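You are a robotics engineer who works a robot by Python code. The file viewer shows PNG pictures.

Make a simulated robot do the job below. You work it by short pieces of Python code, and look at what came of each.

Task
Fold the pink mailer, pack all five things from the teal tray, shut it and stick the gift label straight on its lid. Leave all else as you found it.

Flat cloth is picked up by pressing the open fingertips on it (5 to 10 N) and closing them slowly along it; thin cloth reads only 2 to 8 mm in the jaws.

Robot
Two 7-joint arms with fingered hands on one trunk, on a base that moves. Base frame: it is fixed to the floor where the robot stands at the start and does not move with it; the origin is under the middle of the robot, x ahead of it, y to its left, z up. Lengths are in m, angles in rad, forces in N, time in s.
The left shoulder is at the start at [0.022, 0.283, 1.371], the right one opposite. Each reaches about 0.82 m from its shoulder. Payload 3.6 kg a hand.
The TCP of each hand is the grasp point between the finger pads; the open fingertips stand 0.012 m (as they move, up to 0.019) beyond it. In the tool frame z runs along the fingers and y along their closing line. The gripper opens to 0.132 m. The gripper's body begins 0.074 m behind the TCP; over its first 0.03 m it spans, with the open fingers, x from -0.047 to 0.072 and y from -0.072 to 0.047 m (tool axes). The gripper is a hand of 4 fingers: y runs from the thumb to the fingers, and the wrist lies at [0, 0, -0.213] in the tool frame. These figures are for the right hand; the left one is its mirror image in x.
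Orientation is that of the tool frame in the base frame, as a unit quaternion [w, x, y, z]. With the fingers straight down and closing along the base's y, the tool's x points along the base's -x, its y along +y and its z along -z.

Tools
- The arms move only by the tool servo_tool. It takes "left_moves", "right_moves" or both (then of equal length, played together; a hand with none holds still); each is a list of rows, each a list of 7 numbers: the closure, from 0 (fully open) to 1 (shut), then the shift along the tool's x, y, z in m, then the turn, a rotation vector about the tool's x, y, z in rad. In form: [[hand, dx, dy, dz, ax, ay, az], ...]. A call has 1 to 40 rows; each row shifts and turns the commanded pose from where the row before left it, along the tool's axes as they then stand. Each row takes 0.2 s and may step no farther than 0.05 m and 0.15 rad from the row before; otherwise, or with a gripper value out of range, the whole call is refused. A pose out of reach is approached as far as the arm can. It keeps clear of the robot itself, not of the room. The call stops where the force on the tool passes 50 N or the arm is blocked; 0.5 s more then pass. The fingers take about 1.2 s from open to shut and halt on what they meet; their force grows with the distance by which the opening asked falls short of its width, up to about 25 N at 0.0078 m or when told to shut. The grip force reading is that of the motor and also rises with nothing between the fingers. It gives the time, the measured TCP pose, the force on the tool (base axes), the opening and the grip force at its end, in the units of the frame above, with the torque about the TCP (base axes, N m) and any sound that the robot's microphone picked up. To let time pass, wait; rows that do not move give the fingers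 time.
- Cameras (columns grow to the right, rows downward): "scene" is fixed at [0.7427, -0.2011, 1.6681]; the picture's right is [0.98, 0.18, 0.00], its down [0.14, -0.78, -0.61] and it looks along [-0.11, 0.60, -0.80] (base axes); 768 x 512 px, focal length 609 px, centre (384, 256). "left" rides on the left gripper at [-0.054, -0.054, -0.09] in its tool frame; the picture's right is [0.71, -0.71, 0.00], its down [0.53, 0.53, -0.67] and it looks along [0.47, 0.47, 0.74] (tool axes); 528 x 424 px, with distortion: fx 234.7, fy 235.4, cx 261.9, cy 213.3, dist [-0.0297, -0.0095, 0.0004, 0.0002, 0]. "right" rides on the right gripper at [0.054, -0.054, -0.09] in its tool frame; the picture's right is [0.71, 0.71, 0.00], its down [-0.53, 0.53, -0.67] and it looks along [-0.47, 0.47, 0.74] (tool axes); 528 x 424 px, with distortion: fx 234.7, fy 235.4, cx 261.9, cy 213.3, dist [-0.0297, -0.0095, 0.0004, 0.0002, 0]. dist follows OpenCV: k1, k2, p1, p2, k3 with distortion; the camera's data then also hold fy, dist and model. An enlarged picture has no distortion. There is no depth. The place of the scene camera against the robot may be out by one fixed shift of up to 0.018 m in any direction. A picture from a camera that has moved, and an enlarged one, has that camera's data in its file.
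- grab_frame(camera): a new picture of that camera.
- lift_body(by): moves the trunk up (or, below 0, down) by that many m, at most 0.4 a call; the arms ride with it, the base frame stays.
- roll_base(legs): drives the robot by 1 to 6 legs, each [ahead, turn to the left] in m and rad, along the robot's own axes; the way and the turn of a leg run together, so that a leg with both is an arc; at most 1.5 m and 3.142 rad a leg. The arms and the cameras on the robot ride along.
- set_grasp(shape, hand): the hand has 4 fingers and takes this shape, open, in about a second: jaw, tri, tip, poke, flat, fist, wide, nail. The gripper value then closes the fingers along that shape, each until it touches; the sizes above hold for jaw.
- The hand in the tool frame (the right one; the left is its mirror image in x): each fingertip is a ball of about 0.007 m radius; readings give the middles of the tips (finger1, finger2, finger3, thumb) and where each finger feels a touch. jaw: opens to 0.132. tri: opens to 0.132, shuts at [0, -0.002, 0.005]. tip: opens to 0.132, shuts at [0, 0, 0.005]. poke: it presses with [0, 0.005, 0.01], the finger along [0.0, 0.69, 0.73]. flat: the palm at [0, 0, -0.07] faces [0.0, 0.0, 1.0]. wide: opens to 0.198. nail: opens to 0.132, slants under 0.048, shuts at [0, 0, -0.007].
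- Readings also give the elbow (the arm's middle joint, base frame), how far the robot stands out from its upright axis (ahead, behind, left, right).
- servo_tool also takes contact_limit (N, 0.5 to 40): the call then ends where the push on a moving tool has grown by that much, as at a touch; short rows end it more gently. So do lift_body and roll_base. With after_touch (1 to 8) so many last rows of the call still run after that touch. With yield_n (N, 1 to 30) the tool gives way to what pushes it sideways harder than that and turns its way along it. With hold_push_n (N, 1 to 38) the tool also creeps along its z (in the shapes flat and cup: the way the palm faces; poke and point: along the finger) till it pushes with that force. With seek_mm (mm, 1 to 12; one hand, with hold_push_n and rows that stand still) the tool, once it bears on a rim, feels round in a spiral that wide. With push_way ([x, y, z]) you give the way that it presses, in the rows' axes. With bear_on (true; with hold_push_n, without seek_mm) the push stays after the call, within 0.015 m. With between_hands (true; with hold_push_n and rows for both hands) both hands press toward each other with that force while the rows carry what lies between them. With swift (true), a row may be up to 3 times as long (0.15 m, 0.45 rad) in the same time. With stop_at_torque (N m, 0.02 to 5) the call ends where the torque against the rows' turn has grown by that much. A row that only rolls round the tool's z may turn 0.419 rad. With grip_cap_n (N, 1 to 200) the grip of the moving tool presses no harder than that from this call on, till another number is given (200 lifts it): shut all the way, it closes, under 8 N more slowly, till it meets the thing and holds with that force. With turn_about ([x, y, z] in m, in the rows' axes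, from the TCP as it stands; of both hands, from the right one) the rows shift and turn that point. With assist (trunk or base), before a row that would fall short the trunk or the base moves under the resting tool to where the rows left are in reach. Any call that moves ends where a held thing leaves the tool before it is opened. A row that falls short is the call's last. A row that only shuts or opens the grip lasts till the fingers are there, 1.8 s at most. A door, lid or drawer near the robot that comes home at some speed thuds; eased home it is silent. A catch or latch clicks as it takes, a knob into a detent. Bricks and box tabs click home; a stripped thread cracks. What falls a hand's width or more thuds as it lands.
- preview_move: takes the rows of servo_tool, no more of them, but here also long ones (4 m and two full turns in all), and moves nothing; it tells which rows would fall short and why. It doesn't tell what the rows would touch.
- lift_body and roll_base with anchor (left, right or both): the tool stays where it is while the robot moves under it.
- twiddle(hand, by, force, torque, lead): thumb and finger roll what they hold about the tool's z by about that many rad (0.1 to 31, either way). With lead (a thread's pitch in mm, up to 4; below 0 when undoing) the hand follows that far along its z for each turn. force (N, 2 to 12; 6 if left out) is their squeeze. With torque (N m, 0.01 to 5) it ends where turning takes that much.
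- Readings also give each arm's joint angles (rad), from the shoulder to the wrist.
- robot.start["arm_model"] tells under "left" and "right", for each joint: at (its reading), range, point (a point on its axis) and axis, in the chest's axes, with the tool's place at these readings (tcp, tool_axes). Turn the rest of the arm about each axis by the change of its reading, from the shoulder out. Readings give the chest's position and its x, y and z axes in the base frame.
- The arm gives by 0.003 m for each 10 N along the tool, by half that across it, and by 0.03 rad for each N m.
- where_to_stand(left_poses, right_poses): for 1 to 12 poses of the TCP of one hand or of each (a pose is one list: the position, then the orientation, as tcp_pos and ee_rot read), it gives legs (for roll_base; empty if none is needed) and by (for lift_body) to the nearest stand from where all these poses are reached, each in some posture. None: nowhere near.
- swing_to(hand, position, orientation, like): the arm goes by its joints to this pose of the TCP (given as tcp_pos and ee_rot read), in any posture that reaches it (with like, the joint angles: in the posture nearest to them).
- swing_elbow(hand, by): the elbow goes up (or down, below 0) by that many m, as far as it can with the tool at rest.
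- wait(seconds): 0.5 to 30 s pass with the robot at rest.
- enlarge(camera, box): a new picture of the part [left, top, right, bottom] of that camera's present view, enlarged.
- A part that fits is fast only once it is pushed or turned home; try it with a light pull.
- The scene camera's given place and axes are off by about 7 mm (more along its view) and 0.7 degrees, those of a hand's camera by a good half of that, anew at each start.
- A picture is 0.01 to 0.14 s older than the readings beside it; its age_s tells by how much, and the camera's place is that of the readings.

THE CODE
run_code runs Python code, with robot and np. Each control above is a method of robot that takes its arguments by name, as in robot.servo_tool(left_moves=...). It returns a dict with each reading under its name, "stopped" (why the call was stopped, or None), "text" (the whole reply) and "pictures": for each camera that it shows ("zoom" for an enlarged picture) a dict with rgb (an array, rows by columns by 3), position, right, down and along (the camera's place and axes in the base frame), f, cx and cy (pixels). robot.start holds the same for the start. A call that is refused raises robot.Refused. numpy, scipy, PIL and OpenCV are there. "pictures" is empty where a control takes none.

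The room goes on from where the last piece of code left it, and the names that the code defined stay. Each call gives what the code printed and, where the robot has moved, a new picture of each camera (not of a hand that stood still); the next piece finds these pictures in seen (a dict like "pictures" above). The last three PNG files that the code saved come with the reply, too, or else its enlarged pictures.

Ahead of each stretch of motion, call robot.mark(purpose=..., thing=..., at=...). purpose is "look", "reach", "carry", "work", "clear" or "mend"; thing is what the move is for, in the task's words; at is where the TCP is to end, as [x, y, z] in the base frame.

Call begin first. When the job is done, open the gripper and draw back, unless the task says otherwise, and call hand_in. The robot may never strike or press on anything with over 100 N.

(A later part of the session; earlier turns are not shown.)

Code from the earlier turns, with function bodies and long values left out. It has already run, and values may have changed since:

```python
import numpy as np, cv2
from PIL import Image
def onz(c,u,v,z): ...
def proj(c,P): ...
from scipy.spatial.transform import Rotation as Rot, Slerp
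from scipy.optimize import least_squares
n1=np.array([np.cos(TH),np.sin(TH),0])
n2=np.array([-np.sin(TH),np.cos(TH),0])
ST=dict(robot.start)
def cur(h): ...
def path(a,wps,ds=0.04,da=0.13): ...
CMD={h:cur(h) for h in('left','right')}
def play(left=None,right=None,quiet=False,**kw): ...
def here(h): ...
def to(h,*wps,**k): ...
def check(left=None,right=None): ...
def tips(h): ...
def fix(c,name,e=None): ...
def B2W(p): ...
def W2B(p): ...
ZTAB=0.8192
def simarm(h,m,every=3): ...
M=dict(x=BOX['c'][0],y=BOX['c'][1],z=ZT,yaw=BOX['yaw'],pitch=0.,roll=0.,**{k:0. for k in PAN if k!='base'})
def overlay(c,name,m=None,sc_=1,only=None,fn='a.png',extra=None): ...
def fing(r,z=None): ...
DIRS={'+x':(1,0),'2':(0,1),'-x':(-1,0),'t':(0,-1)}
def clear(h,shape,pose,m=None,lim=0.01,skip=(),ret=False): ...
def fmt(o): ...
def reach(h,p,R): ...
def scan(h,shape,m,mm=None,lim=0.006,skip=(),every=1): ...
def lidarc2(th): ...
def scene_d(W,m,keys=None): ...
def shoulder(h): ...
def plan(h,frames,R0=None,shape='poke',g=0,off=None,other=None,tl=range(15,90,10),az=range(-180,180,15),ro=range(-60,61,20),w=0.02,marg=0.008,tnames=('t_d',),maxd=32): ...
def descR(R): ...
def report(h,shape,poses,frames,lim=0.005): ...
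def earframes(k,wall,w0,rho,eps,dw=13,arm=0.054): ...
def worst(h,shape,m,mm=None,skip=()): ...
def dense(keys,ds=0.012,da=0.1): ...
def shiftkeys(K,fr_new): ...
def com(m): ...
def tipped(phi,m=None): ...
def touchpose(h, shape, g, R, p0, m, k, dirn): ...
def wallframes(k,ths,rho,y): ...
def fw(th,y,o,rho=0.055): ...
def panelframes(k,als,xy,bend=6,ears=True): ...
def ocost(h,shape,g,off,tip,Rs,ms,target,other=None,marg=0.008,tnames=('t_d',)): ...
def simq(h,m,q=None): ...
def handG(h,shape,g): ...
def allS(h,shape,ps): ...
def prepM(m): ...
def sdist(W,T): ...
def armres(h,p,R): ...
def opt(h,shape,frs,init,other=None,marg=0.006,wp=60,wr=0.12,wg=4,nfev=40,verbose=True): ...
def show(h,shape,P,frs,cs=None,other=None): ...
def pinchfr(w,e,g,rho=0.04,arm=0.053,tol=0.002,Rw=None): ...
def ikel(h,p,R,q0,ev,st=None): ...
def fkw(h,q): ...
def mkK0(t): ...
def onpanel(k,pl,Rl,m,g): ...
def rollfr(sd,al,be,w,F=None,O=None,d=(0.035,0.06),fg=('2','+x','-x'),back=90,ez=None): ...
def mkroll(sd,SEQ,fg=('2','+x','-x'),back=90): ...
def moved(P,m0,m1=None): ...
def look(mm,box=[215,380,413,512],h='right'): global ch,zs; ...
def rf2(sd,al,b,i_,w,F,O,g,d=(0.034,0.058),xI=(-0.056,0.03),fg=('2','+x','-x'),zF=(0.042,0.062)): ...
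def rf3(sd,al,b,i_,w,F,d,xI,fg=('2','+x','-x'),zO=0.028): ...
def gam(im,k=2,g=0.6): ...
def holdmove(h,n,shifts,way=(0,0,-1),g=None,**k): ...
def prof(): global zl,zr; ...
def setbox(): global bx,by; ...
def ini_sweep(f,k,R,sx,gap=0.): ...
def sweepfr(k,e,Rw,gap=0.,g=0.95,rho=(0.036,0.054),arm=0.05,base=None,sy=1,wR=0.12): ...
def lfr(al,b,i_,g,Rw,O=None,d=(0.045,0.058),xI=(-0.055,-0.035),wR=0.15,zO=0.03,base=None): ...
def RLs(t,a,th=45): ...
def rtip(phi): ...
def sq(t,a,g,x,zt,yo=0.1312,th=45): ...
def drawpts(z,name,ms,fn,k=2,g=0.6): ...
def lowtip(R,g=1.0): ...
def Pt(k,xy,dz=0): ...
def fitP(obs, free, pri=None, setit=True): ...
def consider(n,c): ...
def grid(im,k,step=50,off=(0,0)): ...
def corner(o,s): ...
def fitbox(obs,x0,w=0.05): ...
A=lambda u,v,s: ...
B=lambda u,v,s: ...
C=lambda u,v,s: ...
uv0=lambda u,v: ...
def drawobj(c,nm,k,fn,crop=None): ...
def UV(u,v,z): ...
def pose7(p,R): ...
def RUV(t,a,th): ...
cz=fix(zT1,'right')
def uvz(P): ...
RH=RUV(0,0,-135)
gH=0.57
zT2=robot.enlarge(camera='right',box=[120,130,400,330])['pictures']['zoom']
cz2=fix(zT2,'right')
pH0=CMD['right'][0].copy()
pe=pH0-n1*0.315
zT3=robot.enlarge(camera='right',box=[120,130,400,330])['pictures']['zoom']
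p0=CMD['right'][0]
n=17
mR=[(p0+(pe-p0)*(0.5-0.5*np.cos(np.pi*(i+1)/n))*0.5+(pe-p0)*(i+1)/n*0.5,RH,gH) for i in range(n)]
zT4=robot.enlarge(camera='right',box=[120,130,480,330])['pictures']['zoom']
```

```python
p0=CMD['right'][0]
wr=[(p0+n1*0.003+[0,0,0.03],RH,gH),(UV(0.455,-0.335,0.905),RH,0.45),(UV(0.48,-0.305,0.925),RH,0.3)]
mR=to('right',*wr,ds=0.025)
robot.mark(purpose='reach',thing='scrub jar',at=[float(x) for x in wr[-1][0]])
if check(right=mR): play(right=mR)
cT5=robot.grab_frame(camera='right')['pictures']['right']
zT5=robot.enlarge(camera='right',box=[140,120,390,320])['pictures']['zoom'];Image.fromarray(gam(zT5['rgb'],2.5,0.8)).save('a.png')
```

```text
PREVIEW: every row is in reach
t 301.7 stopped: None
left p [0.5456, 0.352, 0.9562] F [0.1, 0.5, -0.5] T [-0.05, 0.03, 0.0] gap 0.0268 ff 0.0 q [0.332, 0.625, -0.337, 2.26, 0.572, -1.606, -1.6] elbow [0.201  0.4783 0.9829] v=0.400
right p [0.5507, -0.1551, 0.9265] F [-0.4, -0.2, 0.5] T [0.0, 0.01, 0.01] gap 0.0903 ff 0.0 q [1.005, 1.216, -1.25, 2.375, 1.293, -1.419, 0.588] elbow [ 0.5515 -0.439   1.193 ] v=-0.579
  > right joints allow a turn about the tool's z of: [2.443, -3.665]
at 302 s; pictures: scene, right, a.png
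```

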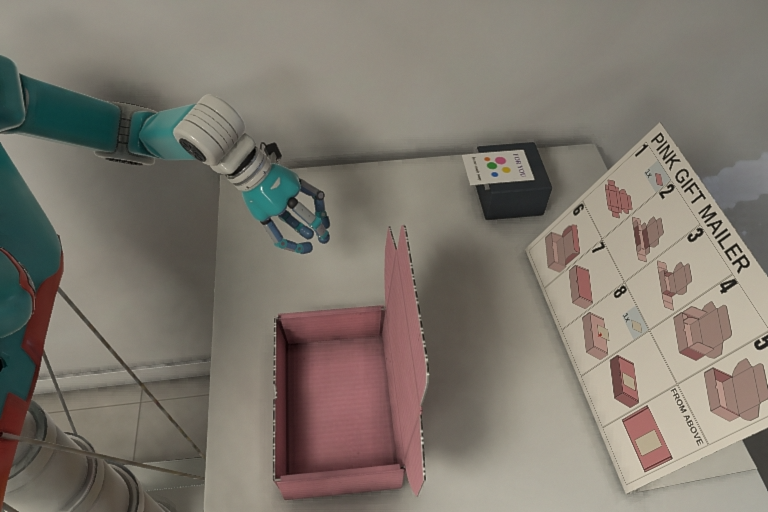

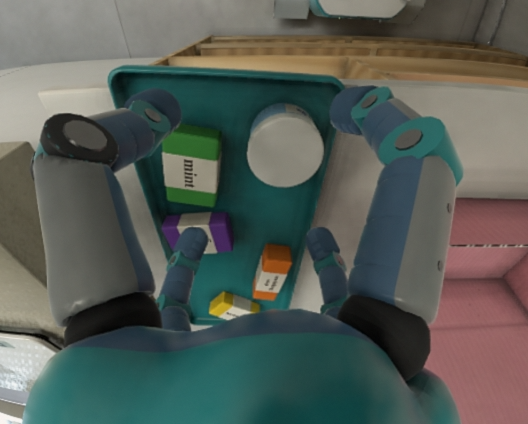

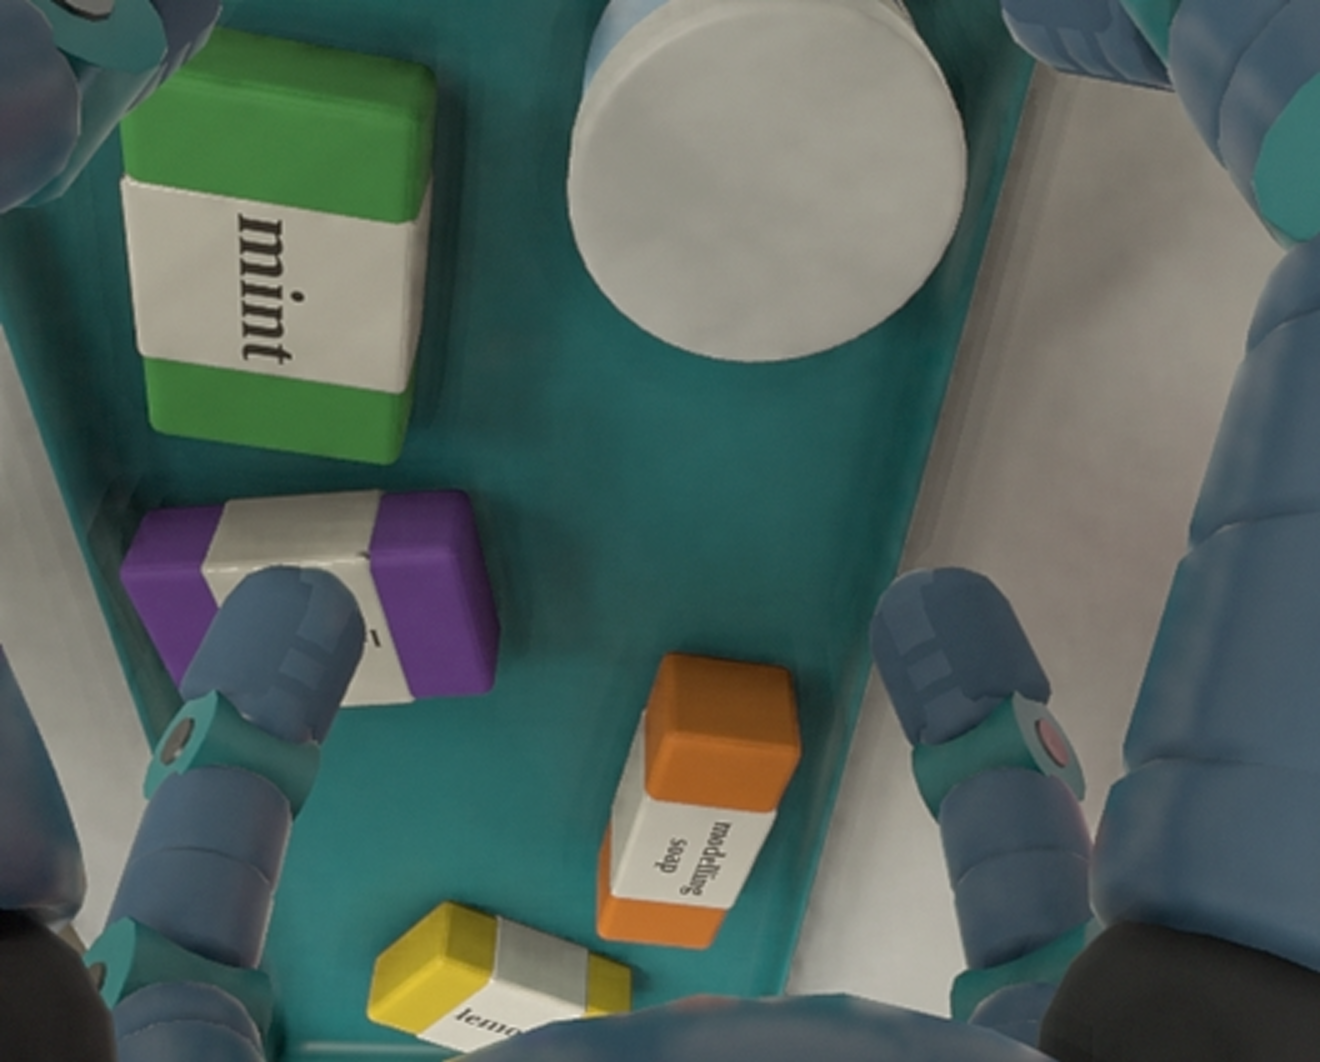

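```python
ZF=0.8235
zJ=robot.enlarge(camera='right',box=[230,85,350,200])['pictures']['zoom']
Z=lambda u,v,s:(zT5,'right',u/2.5-0.3,v/2.5-0.3,s)
OB={}
OB['mint']=fitbox([Z(150,433,(1,-1,1)),Z(398,468,(1,1,1)),Z(428,100,(-1,1,1)),Z(438,66,(-1,1,0))],uv0(0.525,-0.36)+[10,0.068,0.046,0.023],0.6)
OB['lav']=fitbox([Z(120,570,(-1,-1,1)),Z(148,507,(-1,-1,0)),Z(470,488,(-1,1,0)),Z(456,552,(-1,1,1)),Z(494,695,(1,1,1)),Z(503,630,(1,1,0))],uv0(0.61,-0.36)+[20,0.045,0.07,0.022],0.2)
OB['orange']=fitbox([Z(664,652,(-1,-1,0)),Z(794,667,(-1,1,0)),Z(803,750,(-1,1,1)),Z(656,735,(-1,-1,1)),Z(712,950,(1,1,1)),Z(597,940,(1,-1,1))],uv0(0.68,-0.28)+[10,0.085,0.032,0.025],0.2)
OB['lemon']=fitbox([Z(446,899,(-1,-1,0)),Z(446,958,(-1,-1,1)),Z(367,1018,(1,-1,1)),Z(375,958,(1,-1,0)),Z(632,966,(-1,1,0))],uv0(0.78,-0.325)+[-12,0.046,0.068,0.022],0.5)
Image.fromarray(gam(zJ['rgb'],2,0.8)).save('b.png')
OB['jar']=np.array(uv0(0.49,-0.28)+[0.028,0.04])
drawobj(zT5,'right',2,'a.png')
```

```text
[ 0.6047 -0.2     6.2778  0.0751  0.0464  0.0135] u0.522 v-0.365 rel yaw -10 [ 0.  -0.1  0.   0.  -0.1  0.1  0.1 -0.1]
[ 0.686  -0.1815 21.7338  0.0448  0.0691  0.0193] u0.605 v-0.371 rel yaw 5 [-0.1  0.2  0.1 -0.  -0.3 -0.1  0.5 -0.2  0.1 -0.  -0.3  0.1]
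[ 0.7342 -0.0815  6.6866  0.0926  0.0328  0.0245] u0.680 v-0.289 rel yaw -10 [-0.9 -0.1 -0.3  0.2 -0.   0.1  1.3 -0.2  0.3  0.1 -0.2 -0.1]
[  0.8482  -0.1049 -19.8734   0.0454   0.0683   0.0189] u0.782 v-0.344 rel yaw -37 [ 1.2 -0.1 -1.2  0.2 -0.3 -0.3  0.3  0.3  0.  -0.1]
at 302 s; pictures: b.png, a.png
```

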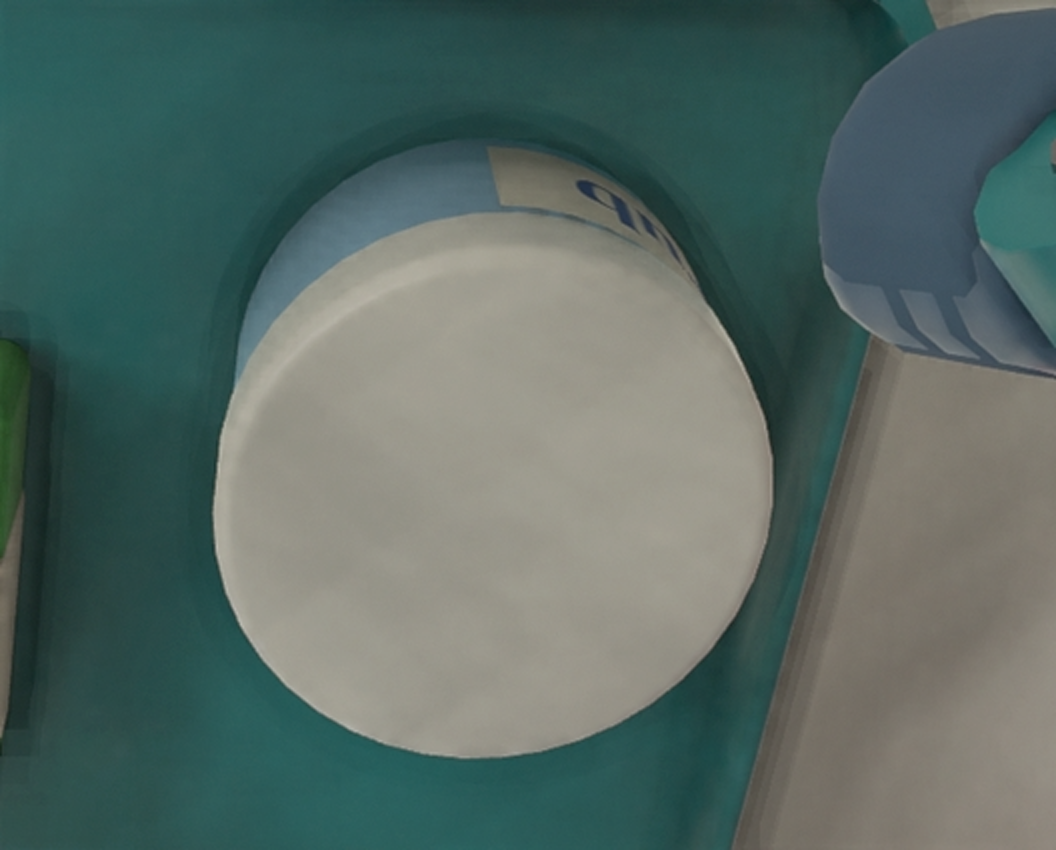

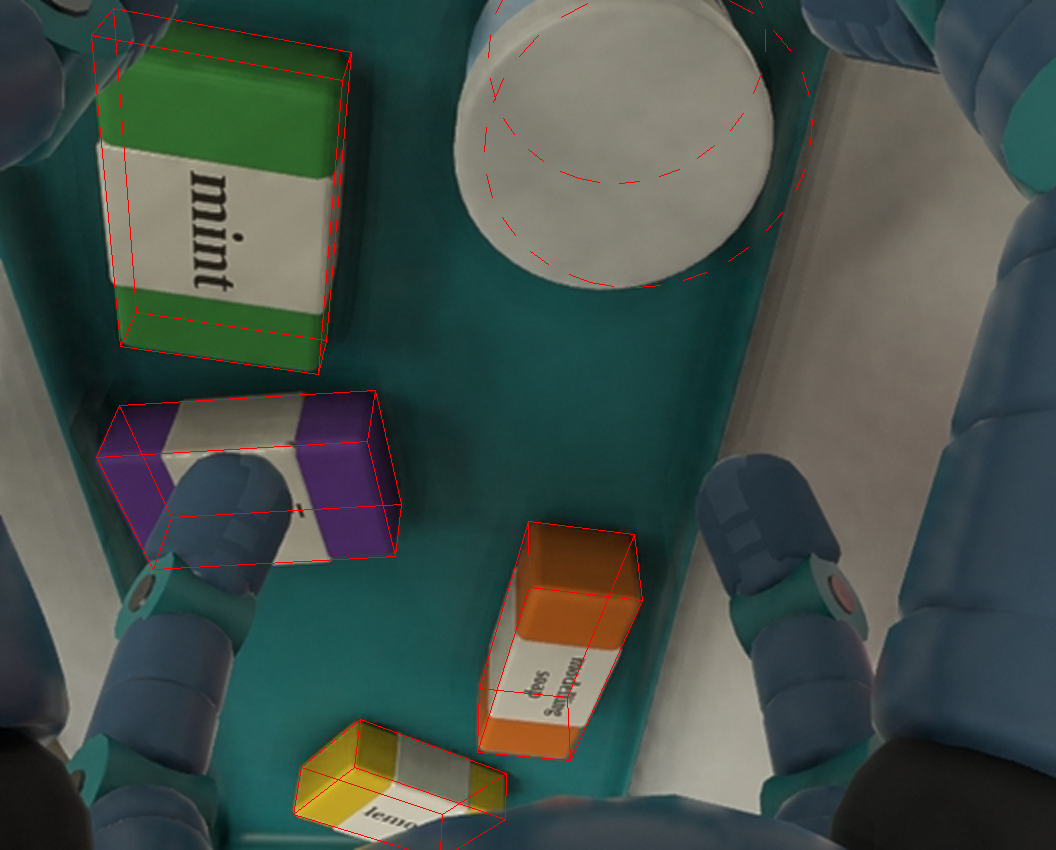

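```python
cj=fix(zJ,'right')
top=[(214,510),(226,590),(300,688),(400,746),(480,758),(590,742),(690,685),(755,580),(773,470),(750,375)];bot=[(480,139),(400,153),(335,186),(280,244),(248,305),(560,150),(620,182)]
def rs(x):
    o=[np.linalg.norm(onz(cj,u/2-.25,v/2-.25,ZF+x[3]-0.001)[:2]-x[:2])-x[2] for u,v in top]+[np.linalg.norm(onz(cj,u/2-.25,v/2-.25,ZF+0.001)[:2]-x[:2])-(x[2]-0.0008) for u,v in bot]
    return np.r_[np.array(o)*1000,(x[3]-0.04)/0.006]
so=least_squares(rs,OB['jar'],x_scale=0.01);OB['jar']=so.x;print(np.round(so.x,4),uvz(np.r_[so.x[:2],0]),np.round(so.fun,1))
def fitbox2(obs,x0,wsz=3):
    x0=np.array(x0,float);sc=np.array([.01,.01,10,.001,.001,.001])
    def rs(x):
        o=[]
        for c,nm,u,v,s in obs:
            cc=fix(c,nm);P=corner(x,s);o+=list((proj(cc,P)[0]-[u,v])/cc['f']*np.linalg.norm(P-cc['position'])*1000)
        return np.r_[o,(x-x0)/sc*np.array([.02,.02,.02,wsz,wsz,wsz])]
    so=least_squares(rs,x0,x_scale=sc,loss='soft_l1',f_scale=1.5);x=so.x
    print(np.round(x,4),'u%.4f v%.4f rel yaw %.1f'%(x[:2]@n1[:2],x[:2]@n2[:2],x[2]-16.7),np.round(so.fun[:2*len(obs)],1));return x
Z4=lambda u,v,s:(zT4,'right',u/2-0.25,v/2-0.25,s)
OB['mint']=fitbox2([Z(148,435,(1,-1,1)),Z(398,468,(1,1,1)),Z(438,64,(-1,1,0)),Z4(313,473,(-1,-1,0)),Z4(489,491,(-1,1,0)),Z4(299,538,(-1,-1,1)),Z4(496,556,(-1,1,1)),Z4(285,675,(1,-1,1))],uv0(0.525,-0.36)+[8,0.069,0.045,0.021],0.3)
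print(fing(0.046),fing(0.033),shoulder('right'))
zs=robot.enlarge(camera='scene',box=[255,290,435,510])['pictures']['zoom'];overlay(zs,'scene',M,sc_=2,fn='a.png');drawobj(zT5,'right',2,'b.png')
```

```text
[ 0.5542 -0.1312  0.028   0.0376] [ 0.4931 -0.2849  0.    ] [ 0.4  0.2 -0.8 -0.4 -0.2  0.4  0.8 -0.3 -0.3  0.2 -0.2 -0.1  0.2  0.1  0.2 -0.1 -0.2 -0.4]
[ 0.6027 -0.2     7.4441  0.0698  0.0455  0.0193] u0.5198 v-0.3647 rel yaw -9.3 [-0.3  0.1 -0.  -0.1 -1.   0.3 -0.6 -0.4  0.3  0.   0.5  0.   0.5  0.3  0.4 -0.1]
[(0.037, -0.072), (np.float64(0.05785714285714286), np.float64(-0.039214285714285715)), (np.float64(0.055142857142857146), np.float64(-0.011)), (0.047, 0.0045000000000000005)] [(0.037, -0.072), (np.float64(0.052384615384615384), np.float64(-0.03669230769230769)), (np.float64(0.043769230769230776), np.float64(-0.009846153846153846)), (0.034, 0.0045000000000000005)] [ 0.2918 -0.2549  1.223 ]
at 302 s; pictures: a.png, b.png
```

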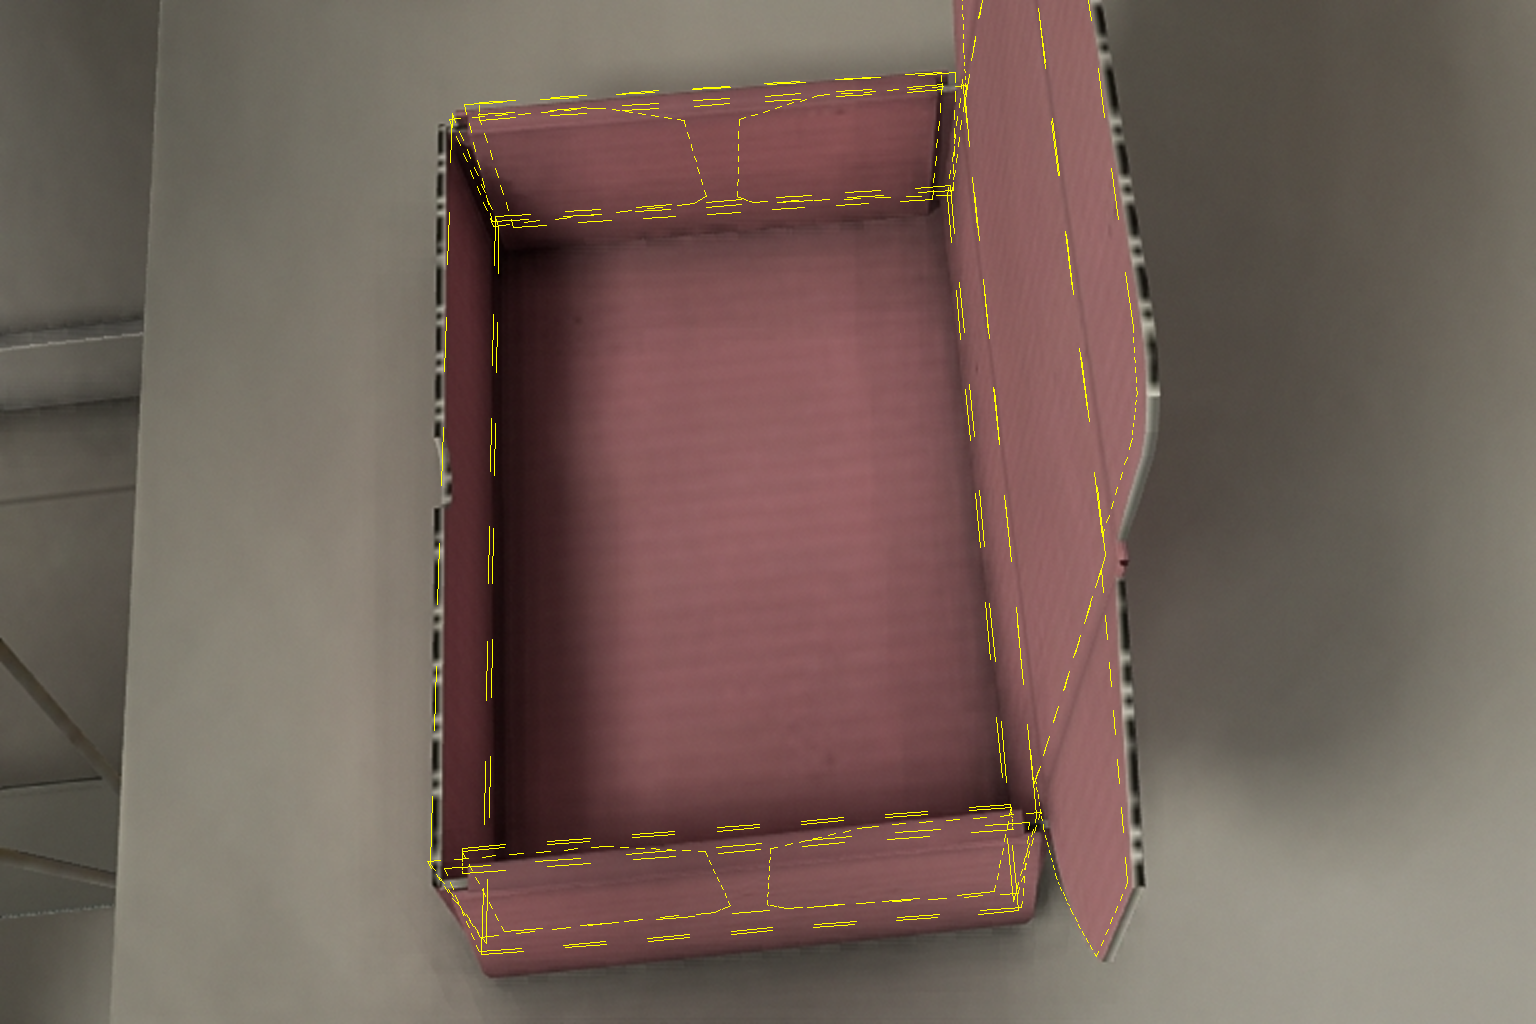

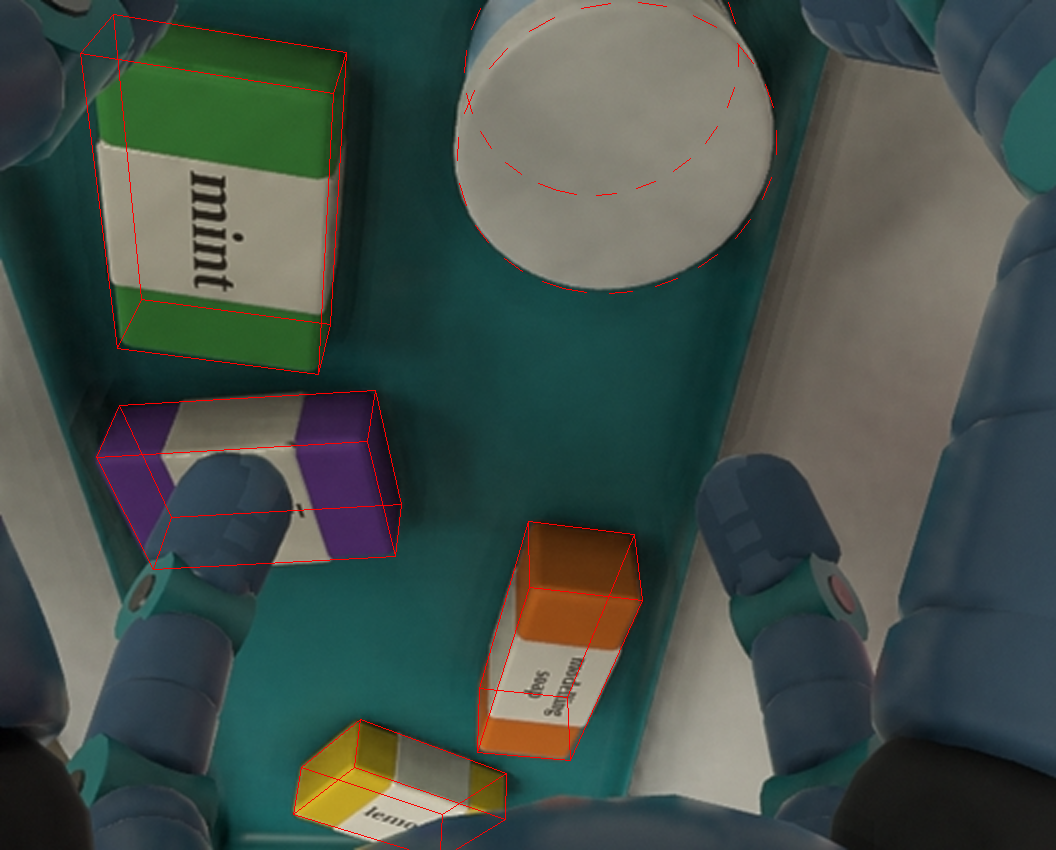

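```python
s=0.5
obs=[(zs,'scene',455*s,111*s,'oL',(-0.0775,0.1934),-0.0012),(zs,'scene',947*s,72*s,'oL',(0.0775,0.1934),-0.0012),(zs,'scene',460*s,897*s,'oR',(-0.0775,-0.1934),-0.0024),(zs,'scene',1039*s,843*s,'oR',(0.0775,-0.1934),-0.0024),
(zs,'scene',482*s,970*s,'oR',(-0.0775,-0.1202),-0.0024),(zs,'scene',1035*s,915*s,'oR',(0.0775,-0.1202),-0.0024),(zs,'scene',442*s,125*s,'front',(-0.1485,0.117),-0.0012),(zs,'scene',436*s,884*s,'front',(-0.1485,-0.117),-0.0012),
(zs,'scene',1103*s,960*s,'flR',(0.2155,-0.1735),0),(zs,'scene',1135*s,886*s,'flR',(0.27,-0.1735),0),(zs,'scene',1123*s,562*s,'lid',(0.2972,-0.106),-0.0012)]
fitP(obs,['x','y','yaw','front','lid'])
overlay(zs,'scene',M,sc_=2,fn='a.png')
gof=lambda r:(0.073-r)/0.066
for nm,xy,z,r,t,a in(('jar',(0,0),0.027,0.041,0,0),('soapL',(0,0.056),0.017,0.048,4,90),('soapR',(0,-0.056),0.017,0.048,0,0),('top L',(0,0.056),0.038,0.048,4,90),('top R',(0,-0.056),0.04,0.04,0,0)):
    R=RLs(t,a,-135);p=B2W([xy[0],xy[1],z]);print(nm,fmt(clear('right','jaw',(p,R,gof(r)),M,0.012,skip=[(f+'_d',k) for f in DIRS for k in('base','table')])),'wrist d %.3f'%np.linalg.norm(p-0.213*R[:,2]-shoulder('right')),reach('right',p,R))
    p=B2W([xy[0],xy[1],z+0.08]);print('   up',fmt(clear('right','jaw',(p,R,gof(r)),M,0.012)),'wrist d %.3f'%np.linalg.norm(p-0.213*R[:,2]-shoulder('right')),reach('right',p,R))
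```

```text
{'x': 0.6226, 'y': 0.147, 'yaw': 16.1, 'front': 85.5, 'lid': -0.7} res mm [ 0.5  0.8  0.3  0.5 -2.2 -0.8 -0.  -2.   1.3  1.7 -1.4  1.7  0.1  0.2 -0.2 -1.   1.4  0.3  1.   0.2 -2.2 -3. ]
jar  wrist d 0.545 q[ 1.23  0.17 -1.32  1.14  1.24 -1.4   0.42] e0.0000 elbow z1.120 v-0.290
   up  wrist d 0.527 q[ 1.35  0.25 -1.26  1.28  1.35 -1.51  0.49] e0.0001 elbow z1.164 v-0.303
soapL 2_m/iL:9 +x_m/iL:9 2_d/iL:9 +x_d/iL:9 2_p/iL:12 +x_p/iL:12 wrist d 0.571 q[ 1.24  0.01 -1.3   0.92  1.25 -1.32  0.36] e0.0000 elbow z1.115 v-0.241
   up  wrist d 0.553 q[ 1.36  0.1  -1.25  1.09  1.34 -1.44  0.45] e0.0001 elbow z1.157 v-0.258
soapR t_m/iR:7 -x_m/iR:7 t_d/iR:8 -x_d/iR:8 t_p/iR:9 -x_p/iR:9 -x_m/beR:10 t_m/feR:10 -x_p/bR:11 t_p/bR:11 -x_d/beR:12 t_d/feR:12 wrist d 0.520 q[ 1.16  0.33 -1.33  1.31  1.23 -1.39  0.42] e0.0001 elbow z1.114 v-0.345
   up  wrist d 0.500 q[ 1.28  0.41 -1.27  1.44  1.34 -1.5   0.48] e0.0000 elbow z1.158 v-0.358
top L 2_m/iL:9 +x_m/iL:9 2_d/iL:9 +x_d/iL:9 +x_m/bL:9 2_m/bL:9 wrist d 0.565 q[ 1.27  0.03 -1.29  0.98  1.27 -1.35  0.39] e0.0000 elbow z1.125 v-0.247
   up  wrist d 0.549 q[ 1.39  0.12 -1.23  1.12  1.36 -1.47  0.46] e0.0001 elbow z1.169 v-0.260
top R t_m/iR:10 -x_m/iR:10 t_m/bR:10 -x_m/bR:10 wrist d 0.513 q[ 1.2   0.36 -1.31  1.35  1.26 -1.42  0.44] e0.0000 elbow z1.126 v-0.350
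   up  wrist d 0.496 q[ 1.32  0.43 -1.25  1.47  1.37 -1.53  0.49] e0.0000 elbow z1.171 v-0.360
at 302 s; pictures: a.png
```

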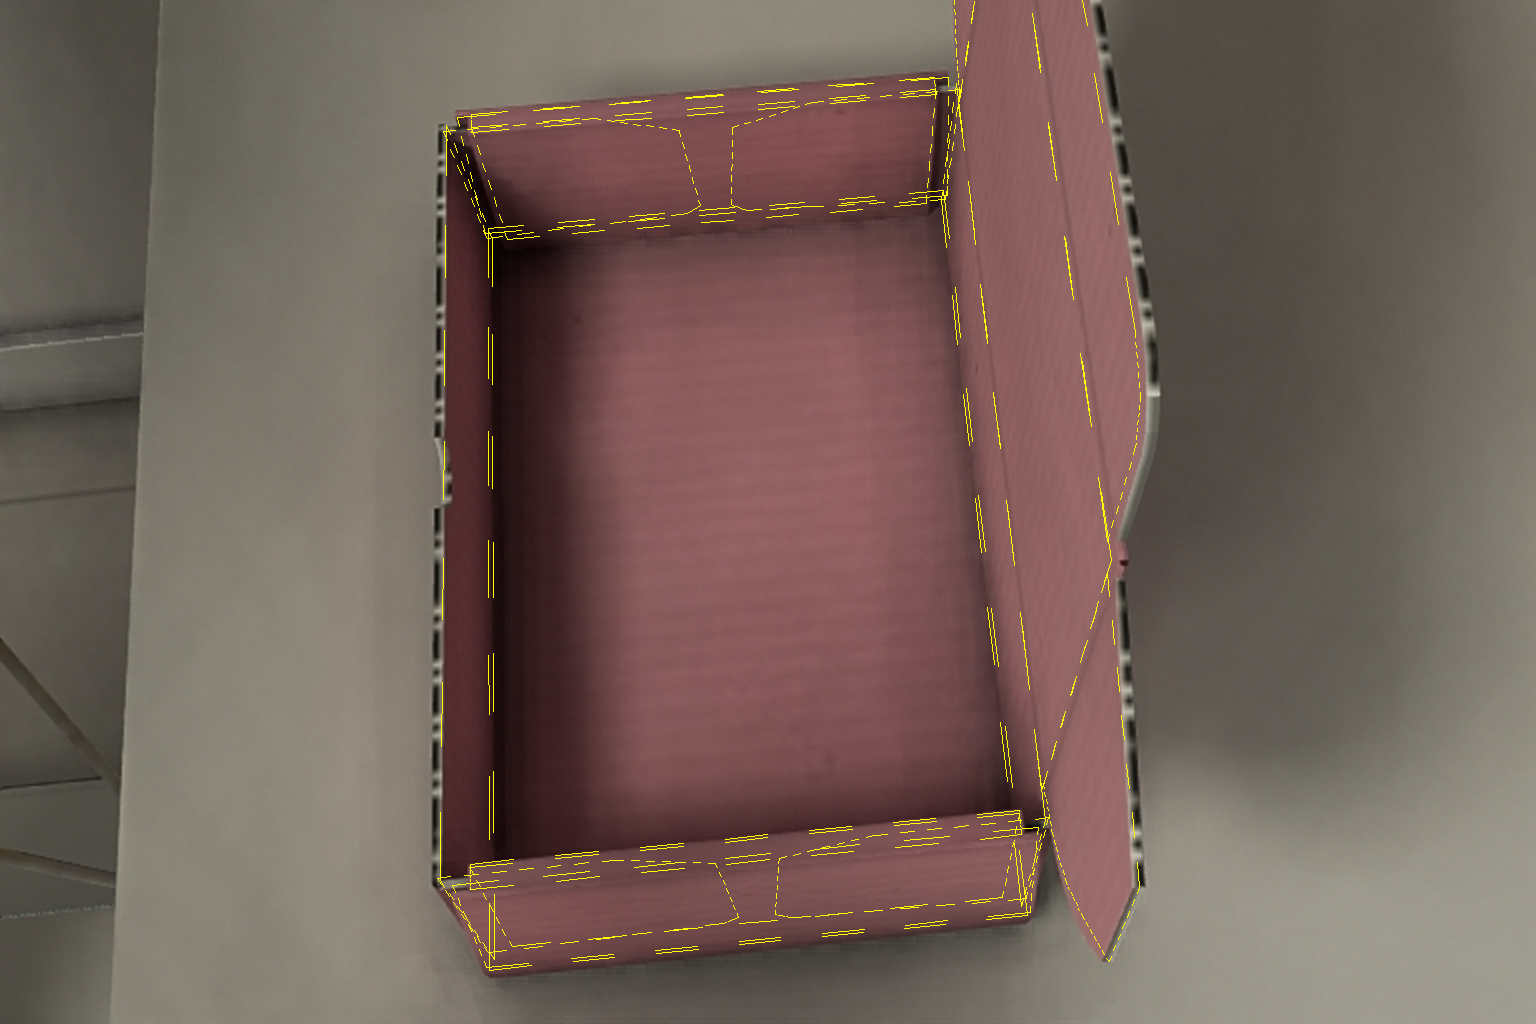

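```python
def smooth(a,wps,ds=0.032,da=0.14,rc=0.02):
    # path through waypoints with rounded corners
    P=[a]+[(np.array(w[0],float),w[1],w[2]) for w in wps];K=[P[0]]
    def mix(x,y,t): return (x[0]+(y[0]-x[0])*t,Rot.from_rotvec(Rot.from_matrix(y[1]@x[1].T).as_rotvec()*t).as_matrix()@x[1],x[2]+(y[2]-x[2])*t)
    for i in range(1,len(P)-1):
        l0=np.linalg.norm(P[i][0]-P[i-1][0]);l1=np.linalg.norm(P[i+1][0]-P[i][0])
        if min(l0,l1)<1e-4: K.append(P[i]);continue
        A_=mix(P[i],P[i-1],min(rc/l0,0.45));B_=mix(P[i],P[i+1],min(rc/l1,0.45))
        for t in(0,0.25,0.5,0.75,1): K.append(mix(mix(A_,P[i],t),mix(P[i],B_,t),t))
    K.append(P[-1]);F=[a]+path(a,K[1:],0.002,0.01)
    c=np.r_[0,np.cumsum([max(np.linalg.norm(y[0]-x[0])/ds,Rot.from_matrix(y[1]@x[1].T).magnitude()/da) for x,y in zip(F[:-1],F[1:])])]
    n=int(np.ceil(c[-1]+1));w=np.ones(n);w[0]=0.6;w[-1]=0.4;tt=np.cumsum(w)/w.sum()*c[-1]
    return [F[min(np.searchsorted(c,t-1e-9),len(F)-1)] for t in tt]
def shut(h,cap,n=1):
    p,R,g=here(h);r=play(**{h:[(p,R,1.0)]*n},grip_cap_n=cap,quiet=True)
    print('shut gap',ST[h+'_finger_gap'],'ff',ST[h+'_finger_force'],'touch',r.get(h+'_touch'),'tips',ST[h+'_fingertips'],r['stopped']);return r
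J=OB['jar'];pj=np.array([J[0],J[1],ZF+0.023]);gJ=gof(0.043)
mR=smooth(here('right'),[(pj+[0,0,0.045],RH,gJ),(pj,RH,gJ)],0.02)
robot.mark(purpose='reach',thing='scrub jar',at=[float(x) for x in pj])
ok=check(right=mR)
if ok: play(right=mR,quiet=True);ok=not ST['stopped'];print(uvz(cur('right')[0]),ST['right_ft_force'])
if ok:
    shut('right',8);ok=0.045<ST['right_finger_gap']<0.066
if ok:
    RB=RLs(0,0,-135);pb=B2W([0.002,0,0.023+0.004]);zc=0.945
    mR=smooth(here('right'),[(np.r_[pj[:2],zc],RH,1.0),(np.r_[pb[:2],zc],RB,1.0),(pb,RB,1.0)],0.032,rc=0.03)
    scan('right','jaw',[(p,R,gof(0.035)) for p,R,g in mR],M,0.01,skip=[(f+'_d',k) for f in DIRS for k in('base','table')])
    robot.mark(purpose='carry',thing='scrub jar',at=[float(x) for x in pb-[0,0,0.004]])
    if check(right=mR): play(right=mR)
look(M,[255,290,435,510],'right')
```

```text
PREVIEW: every row is in reach
[ 0.4949 -0.287   0.8478] [-0.2, 0.0, 0.5]
shut gap 0.0504 ff 8.0 touch [[0.0269, -0.0001, 0.0053], [-0.0001, 0.0271, 0.0053], [-0.0272, 0.0003, 0.0051], [0.0001, -0.0257, 0.0055]] tips [[0.0317, -0.0005, 0.0055], [-0.0003, 0.0316, 0.0058], [-0.0304, 0.0003, 0.0057], [-0.0004, -0.0303, 0.0046]] None
PREVIEW: every row is in reach
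t 308.5 stopped: None
left p [0.5459, 0.3523, 0.956] F [-0.4, -0.5, 0.3] T [0.04, 0.0, 0.0] gap 0.0268 ff 0.0 q [0.335, 0.625, -0.335, 2.262, 0.574, -1.609, -1.6] elbow [0.2039 0.4834 0.9823] v=0.404
right p [0.625, 0.147, 0.8488] F [-0.2, -0.6, -1.1] T [0.01, 0.0, 0.01] gap 0.0497 ff 8.3 q [1.267, 0.187, -1.358, 1.148, 1.292, -1.384, 0.426] elbow [ 0.5775 -0.13    1.1283] v=-0.290
  > right_touch: [[0.027, 0.0001, 0.005], [-0.0003, 0.0281, 0.0044], [-0.0274, 0.0, 0.0043], [-0.0002, -0.0264, 0.0048]]
  > right joints allow a turn about the tool's z of: [2.967, -3.316]
at 308 s; pictures: scene, right, a.png, b.png
```

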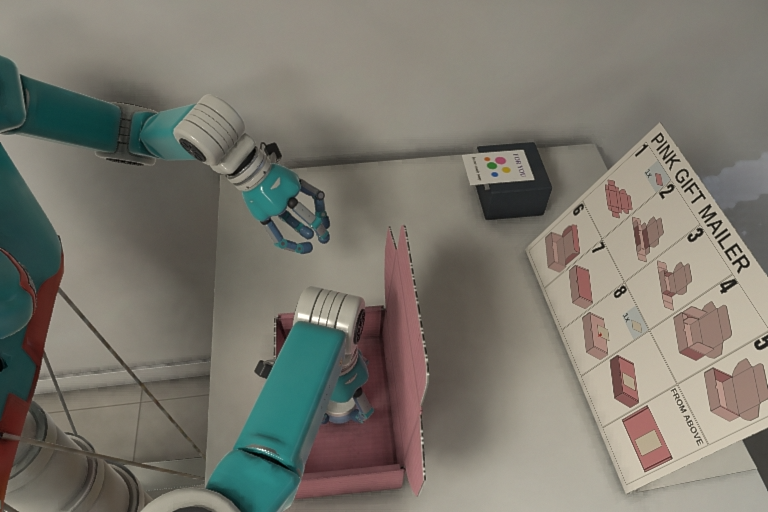

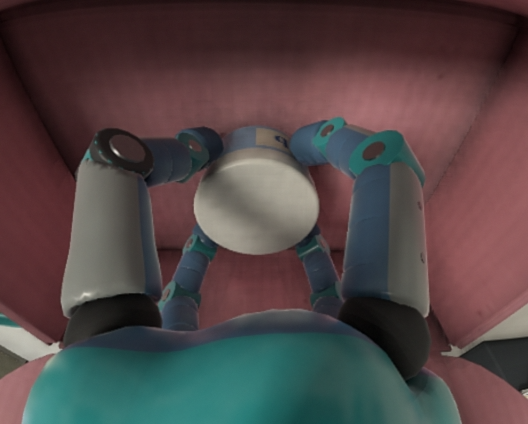

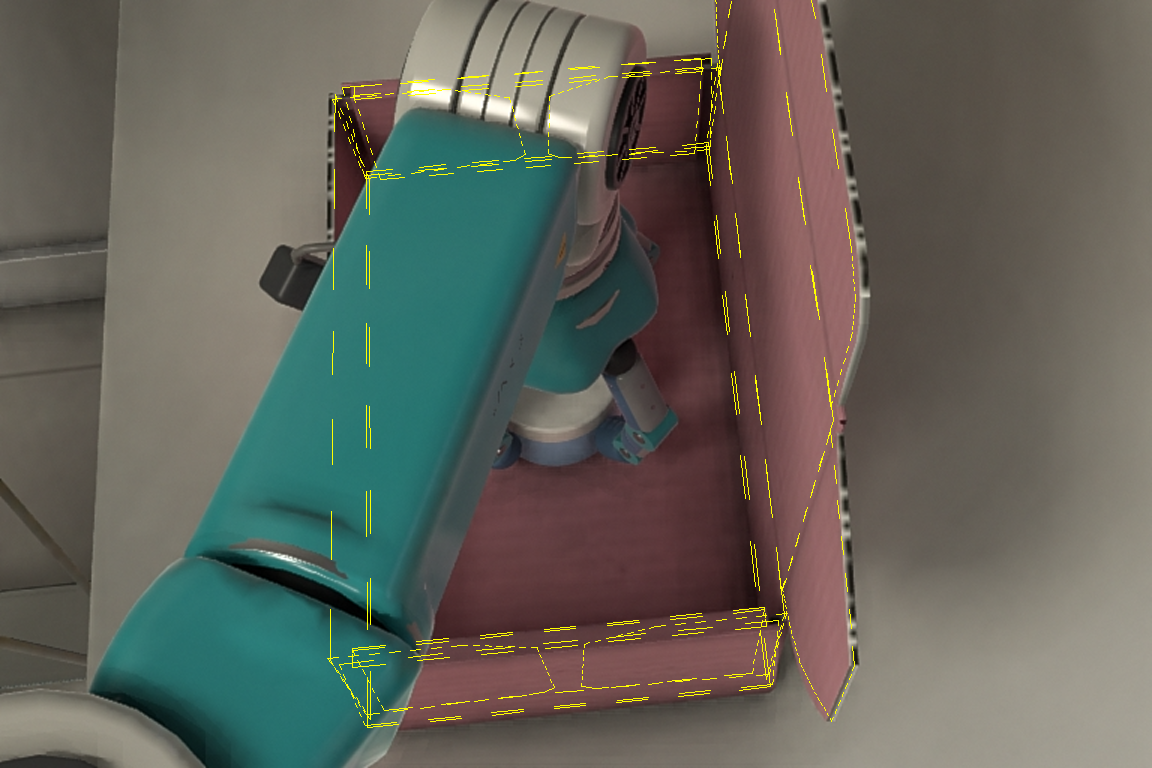

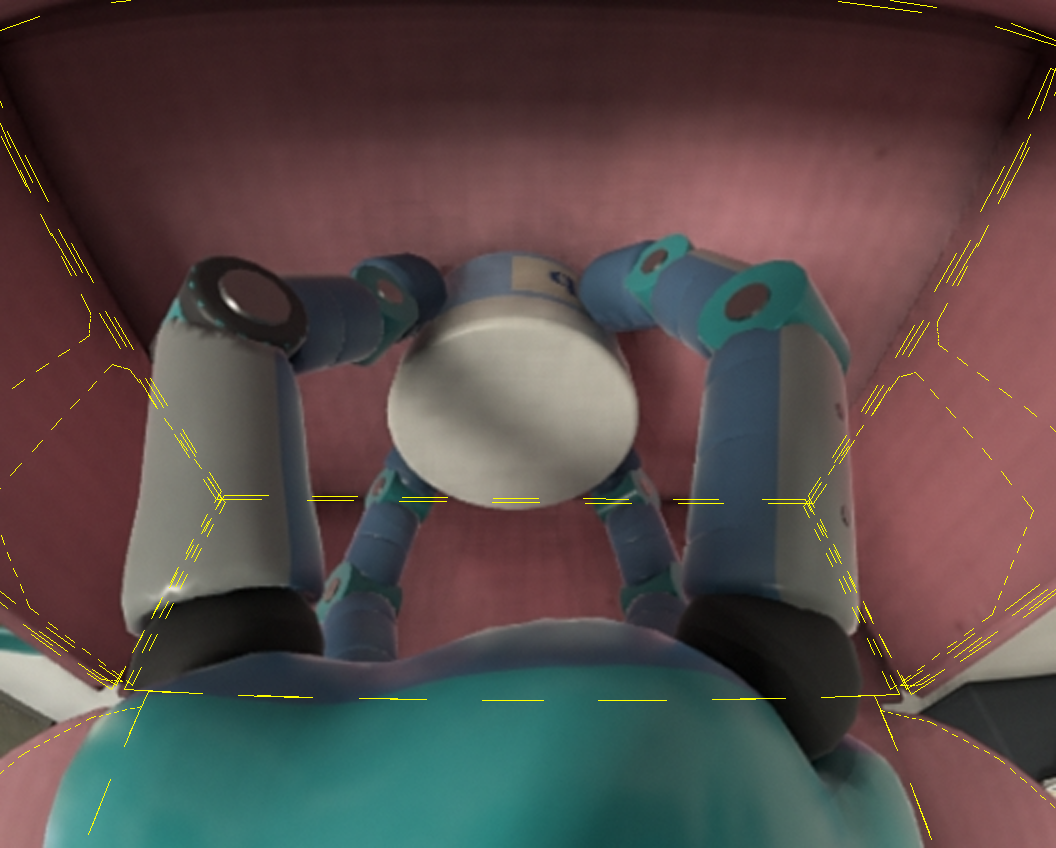

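```python
def setdown(h,dz=0.009,lim=2.0):
    p,R,g=here(h);r=play(**{h:to(h,(p-np.array([0,0,dz]),R,g),ds=0.003)},contact_limit=lim,quiet=True)
    print('setdown',r['stopped'] and r['stopped'][:40],np.round(W2B(cur(h)[0]),4),ST[h+'_ft_force']);return r
def grasp_pose(name,camaz,zt=0.0115,t=0,a=0):
    # square grasp; camaz = wanted camera azimuth in the table frame, snapped to the thing's axes
    o=OB[name];rel=o[2]-16.7;az=rel+90*np.round((camaz-rel)/90);R=RUV(t,a,az+45)
    return np.array([o[0],o[1],ZF+zt])-R[:,2]*0.005,R
r=setdown('right')
if r['stopped']:
    p0,R0=here('right')[:2];pm,Rm=grasp_pose('mint',180);gS_=gof(0.049)
    mR=[(p0,R0,gJ)]*2+smooth((p0,R0,gJ),[(np.r_[p0[:2],0.925],R0,gJ),(np.r_[pm[:2],0.925],Rm,gS_),(np.r_[pm[:2],0.872],Rm,gS_)],0.036,rc=0.025)
    scan('right','jaw',mR,M,0.008,skip=[(f+'_d',k) for f in DIRS for k in('base','table')])
    robot.mark(purpose='reach',thing='mint soap',at=[float(x) for x in pm])
    if check(right=mR): play(right=mR)
del OB['jar']
zT6=robot.enlarge(camera='right',box=[150,90,380,290])['pictures']['zoom'];drawobj(zT6,'right',2,'a.png')
```

```text
setdown stopped in row 3 (right hand): the force [ 0.0017 -0.0007  0.0238] [-0.1, 1.1, 0.3]
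PREVIEW: every row is in reach
t 314.0 stopped: None
left p [0.547, 0.352, 0.9554] F [0.5, -0.3, -0.4] T [0.02, -0.01, -0.02] gap 0.0268 ff 0.0 q [0.332, 0.625, -0.335, 2.26, 0.572, -1.606, -1.6] elbow [0.2039 0.4834 0.9823] v=0.404
right p [0.6018, -0.199, 0.8703] F [-0.6, -1.3, -0.1] T [0.02, -0.02, -0.02] gap 0.0829 ff 0.1 q [0.88, 1.281, -1.271, 2.164, 1.227, -1.26, 0.483] elbow [ 0.5278 -0.461   1.1836] v=-0.593
  > right joints allow a turn about the tool's z of: [2.618, -3.491]
at 314 s; pictures: scene, right, a.png
```

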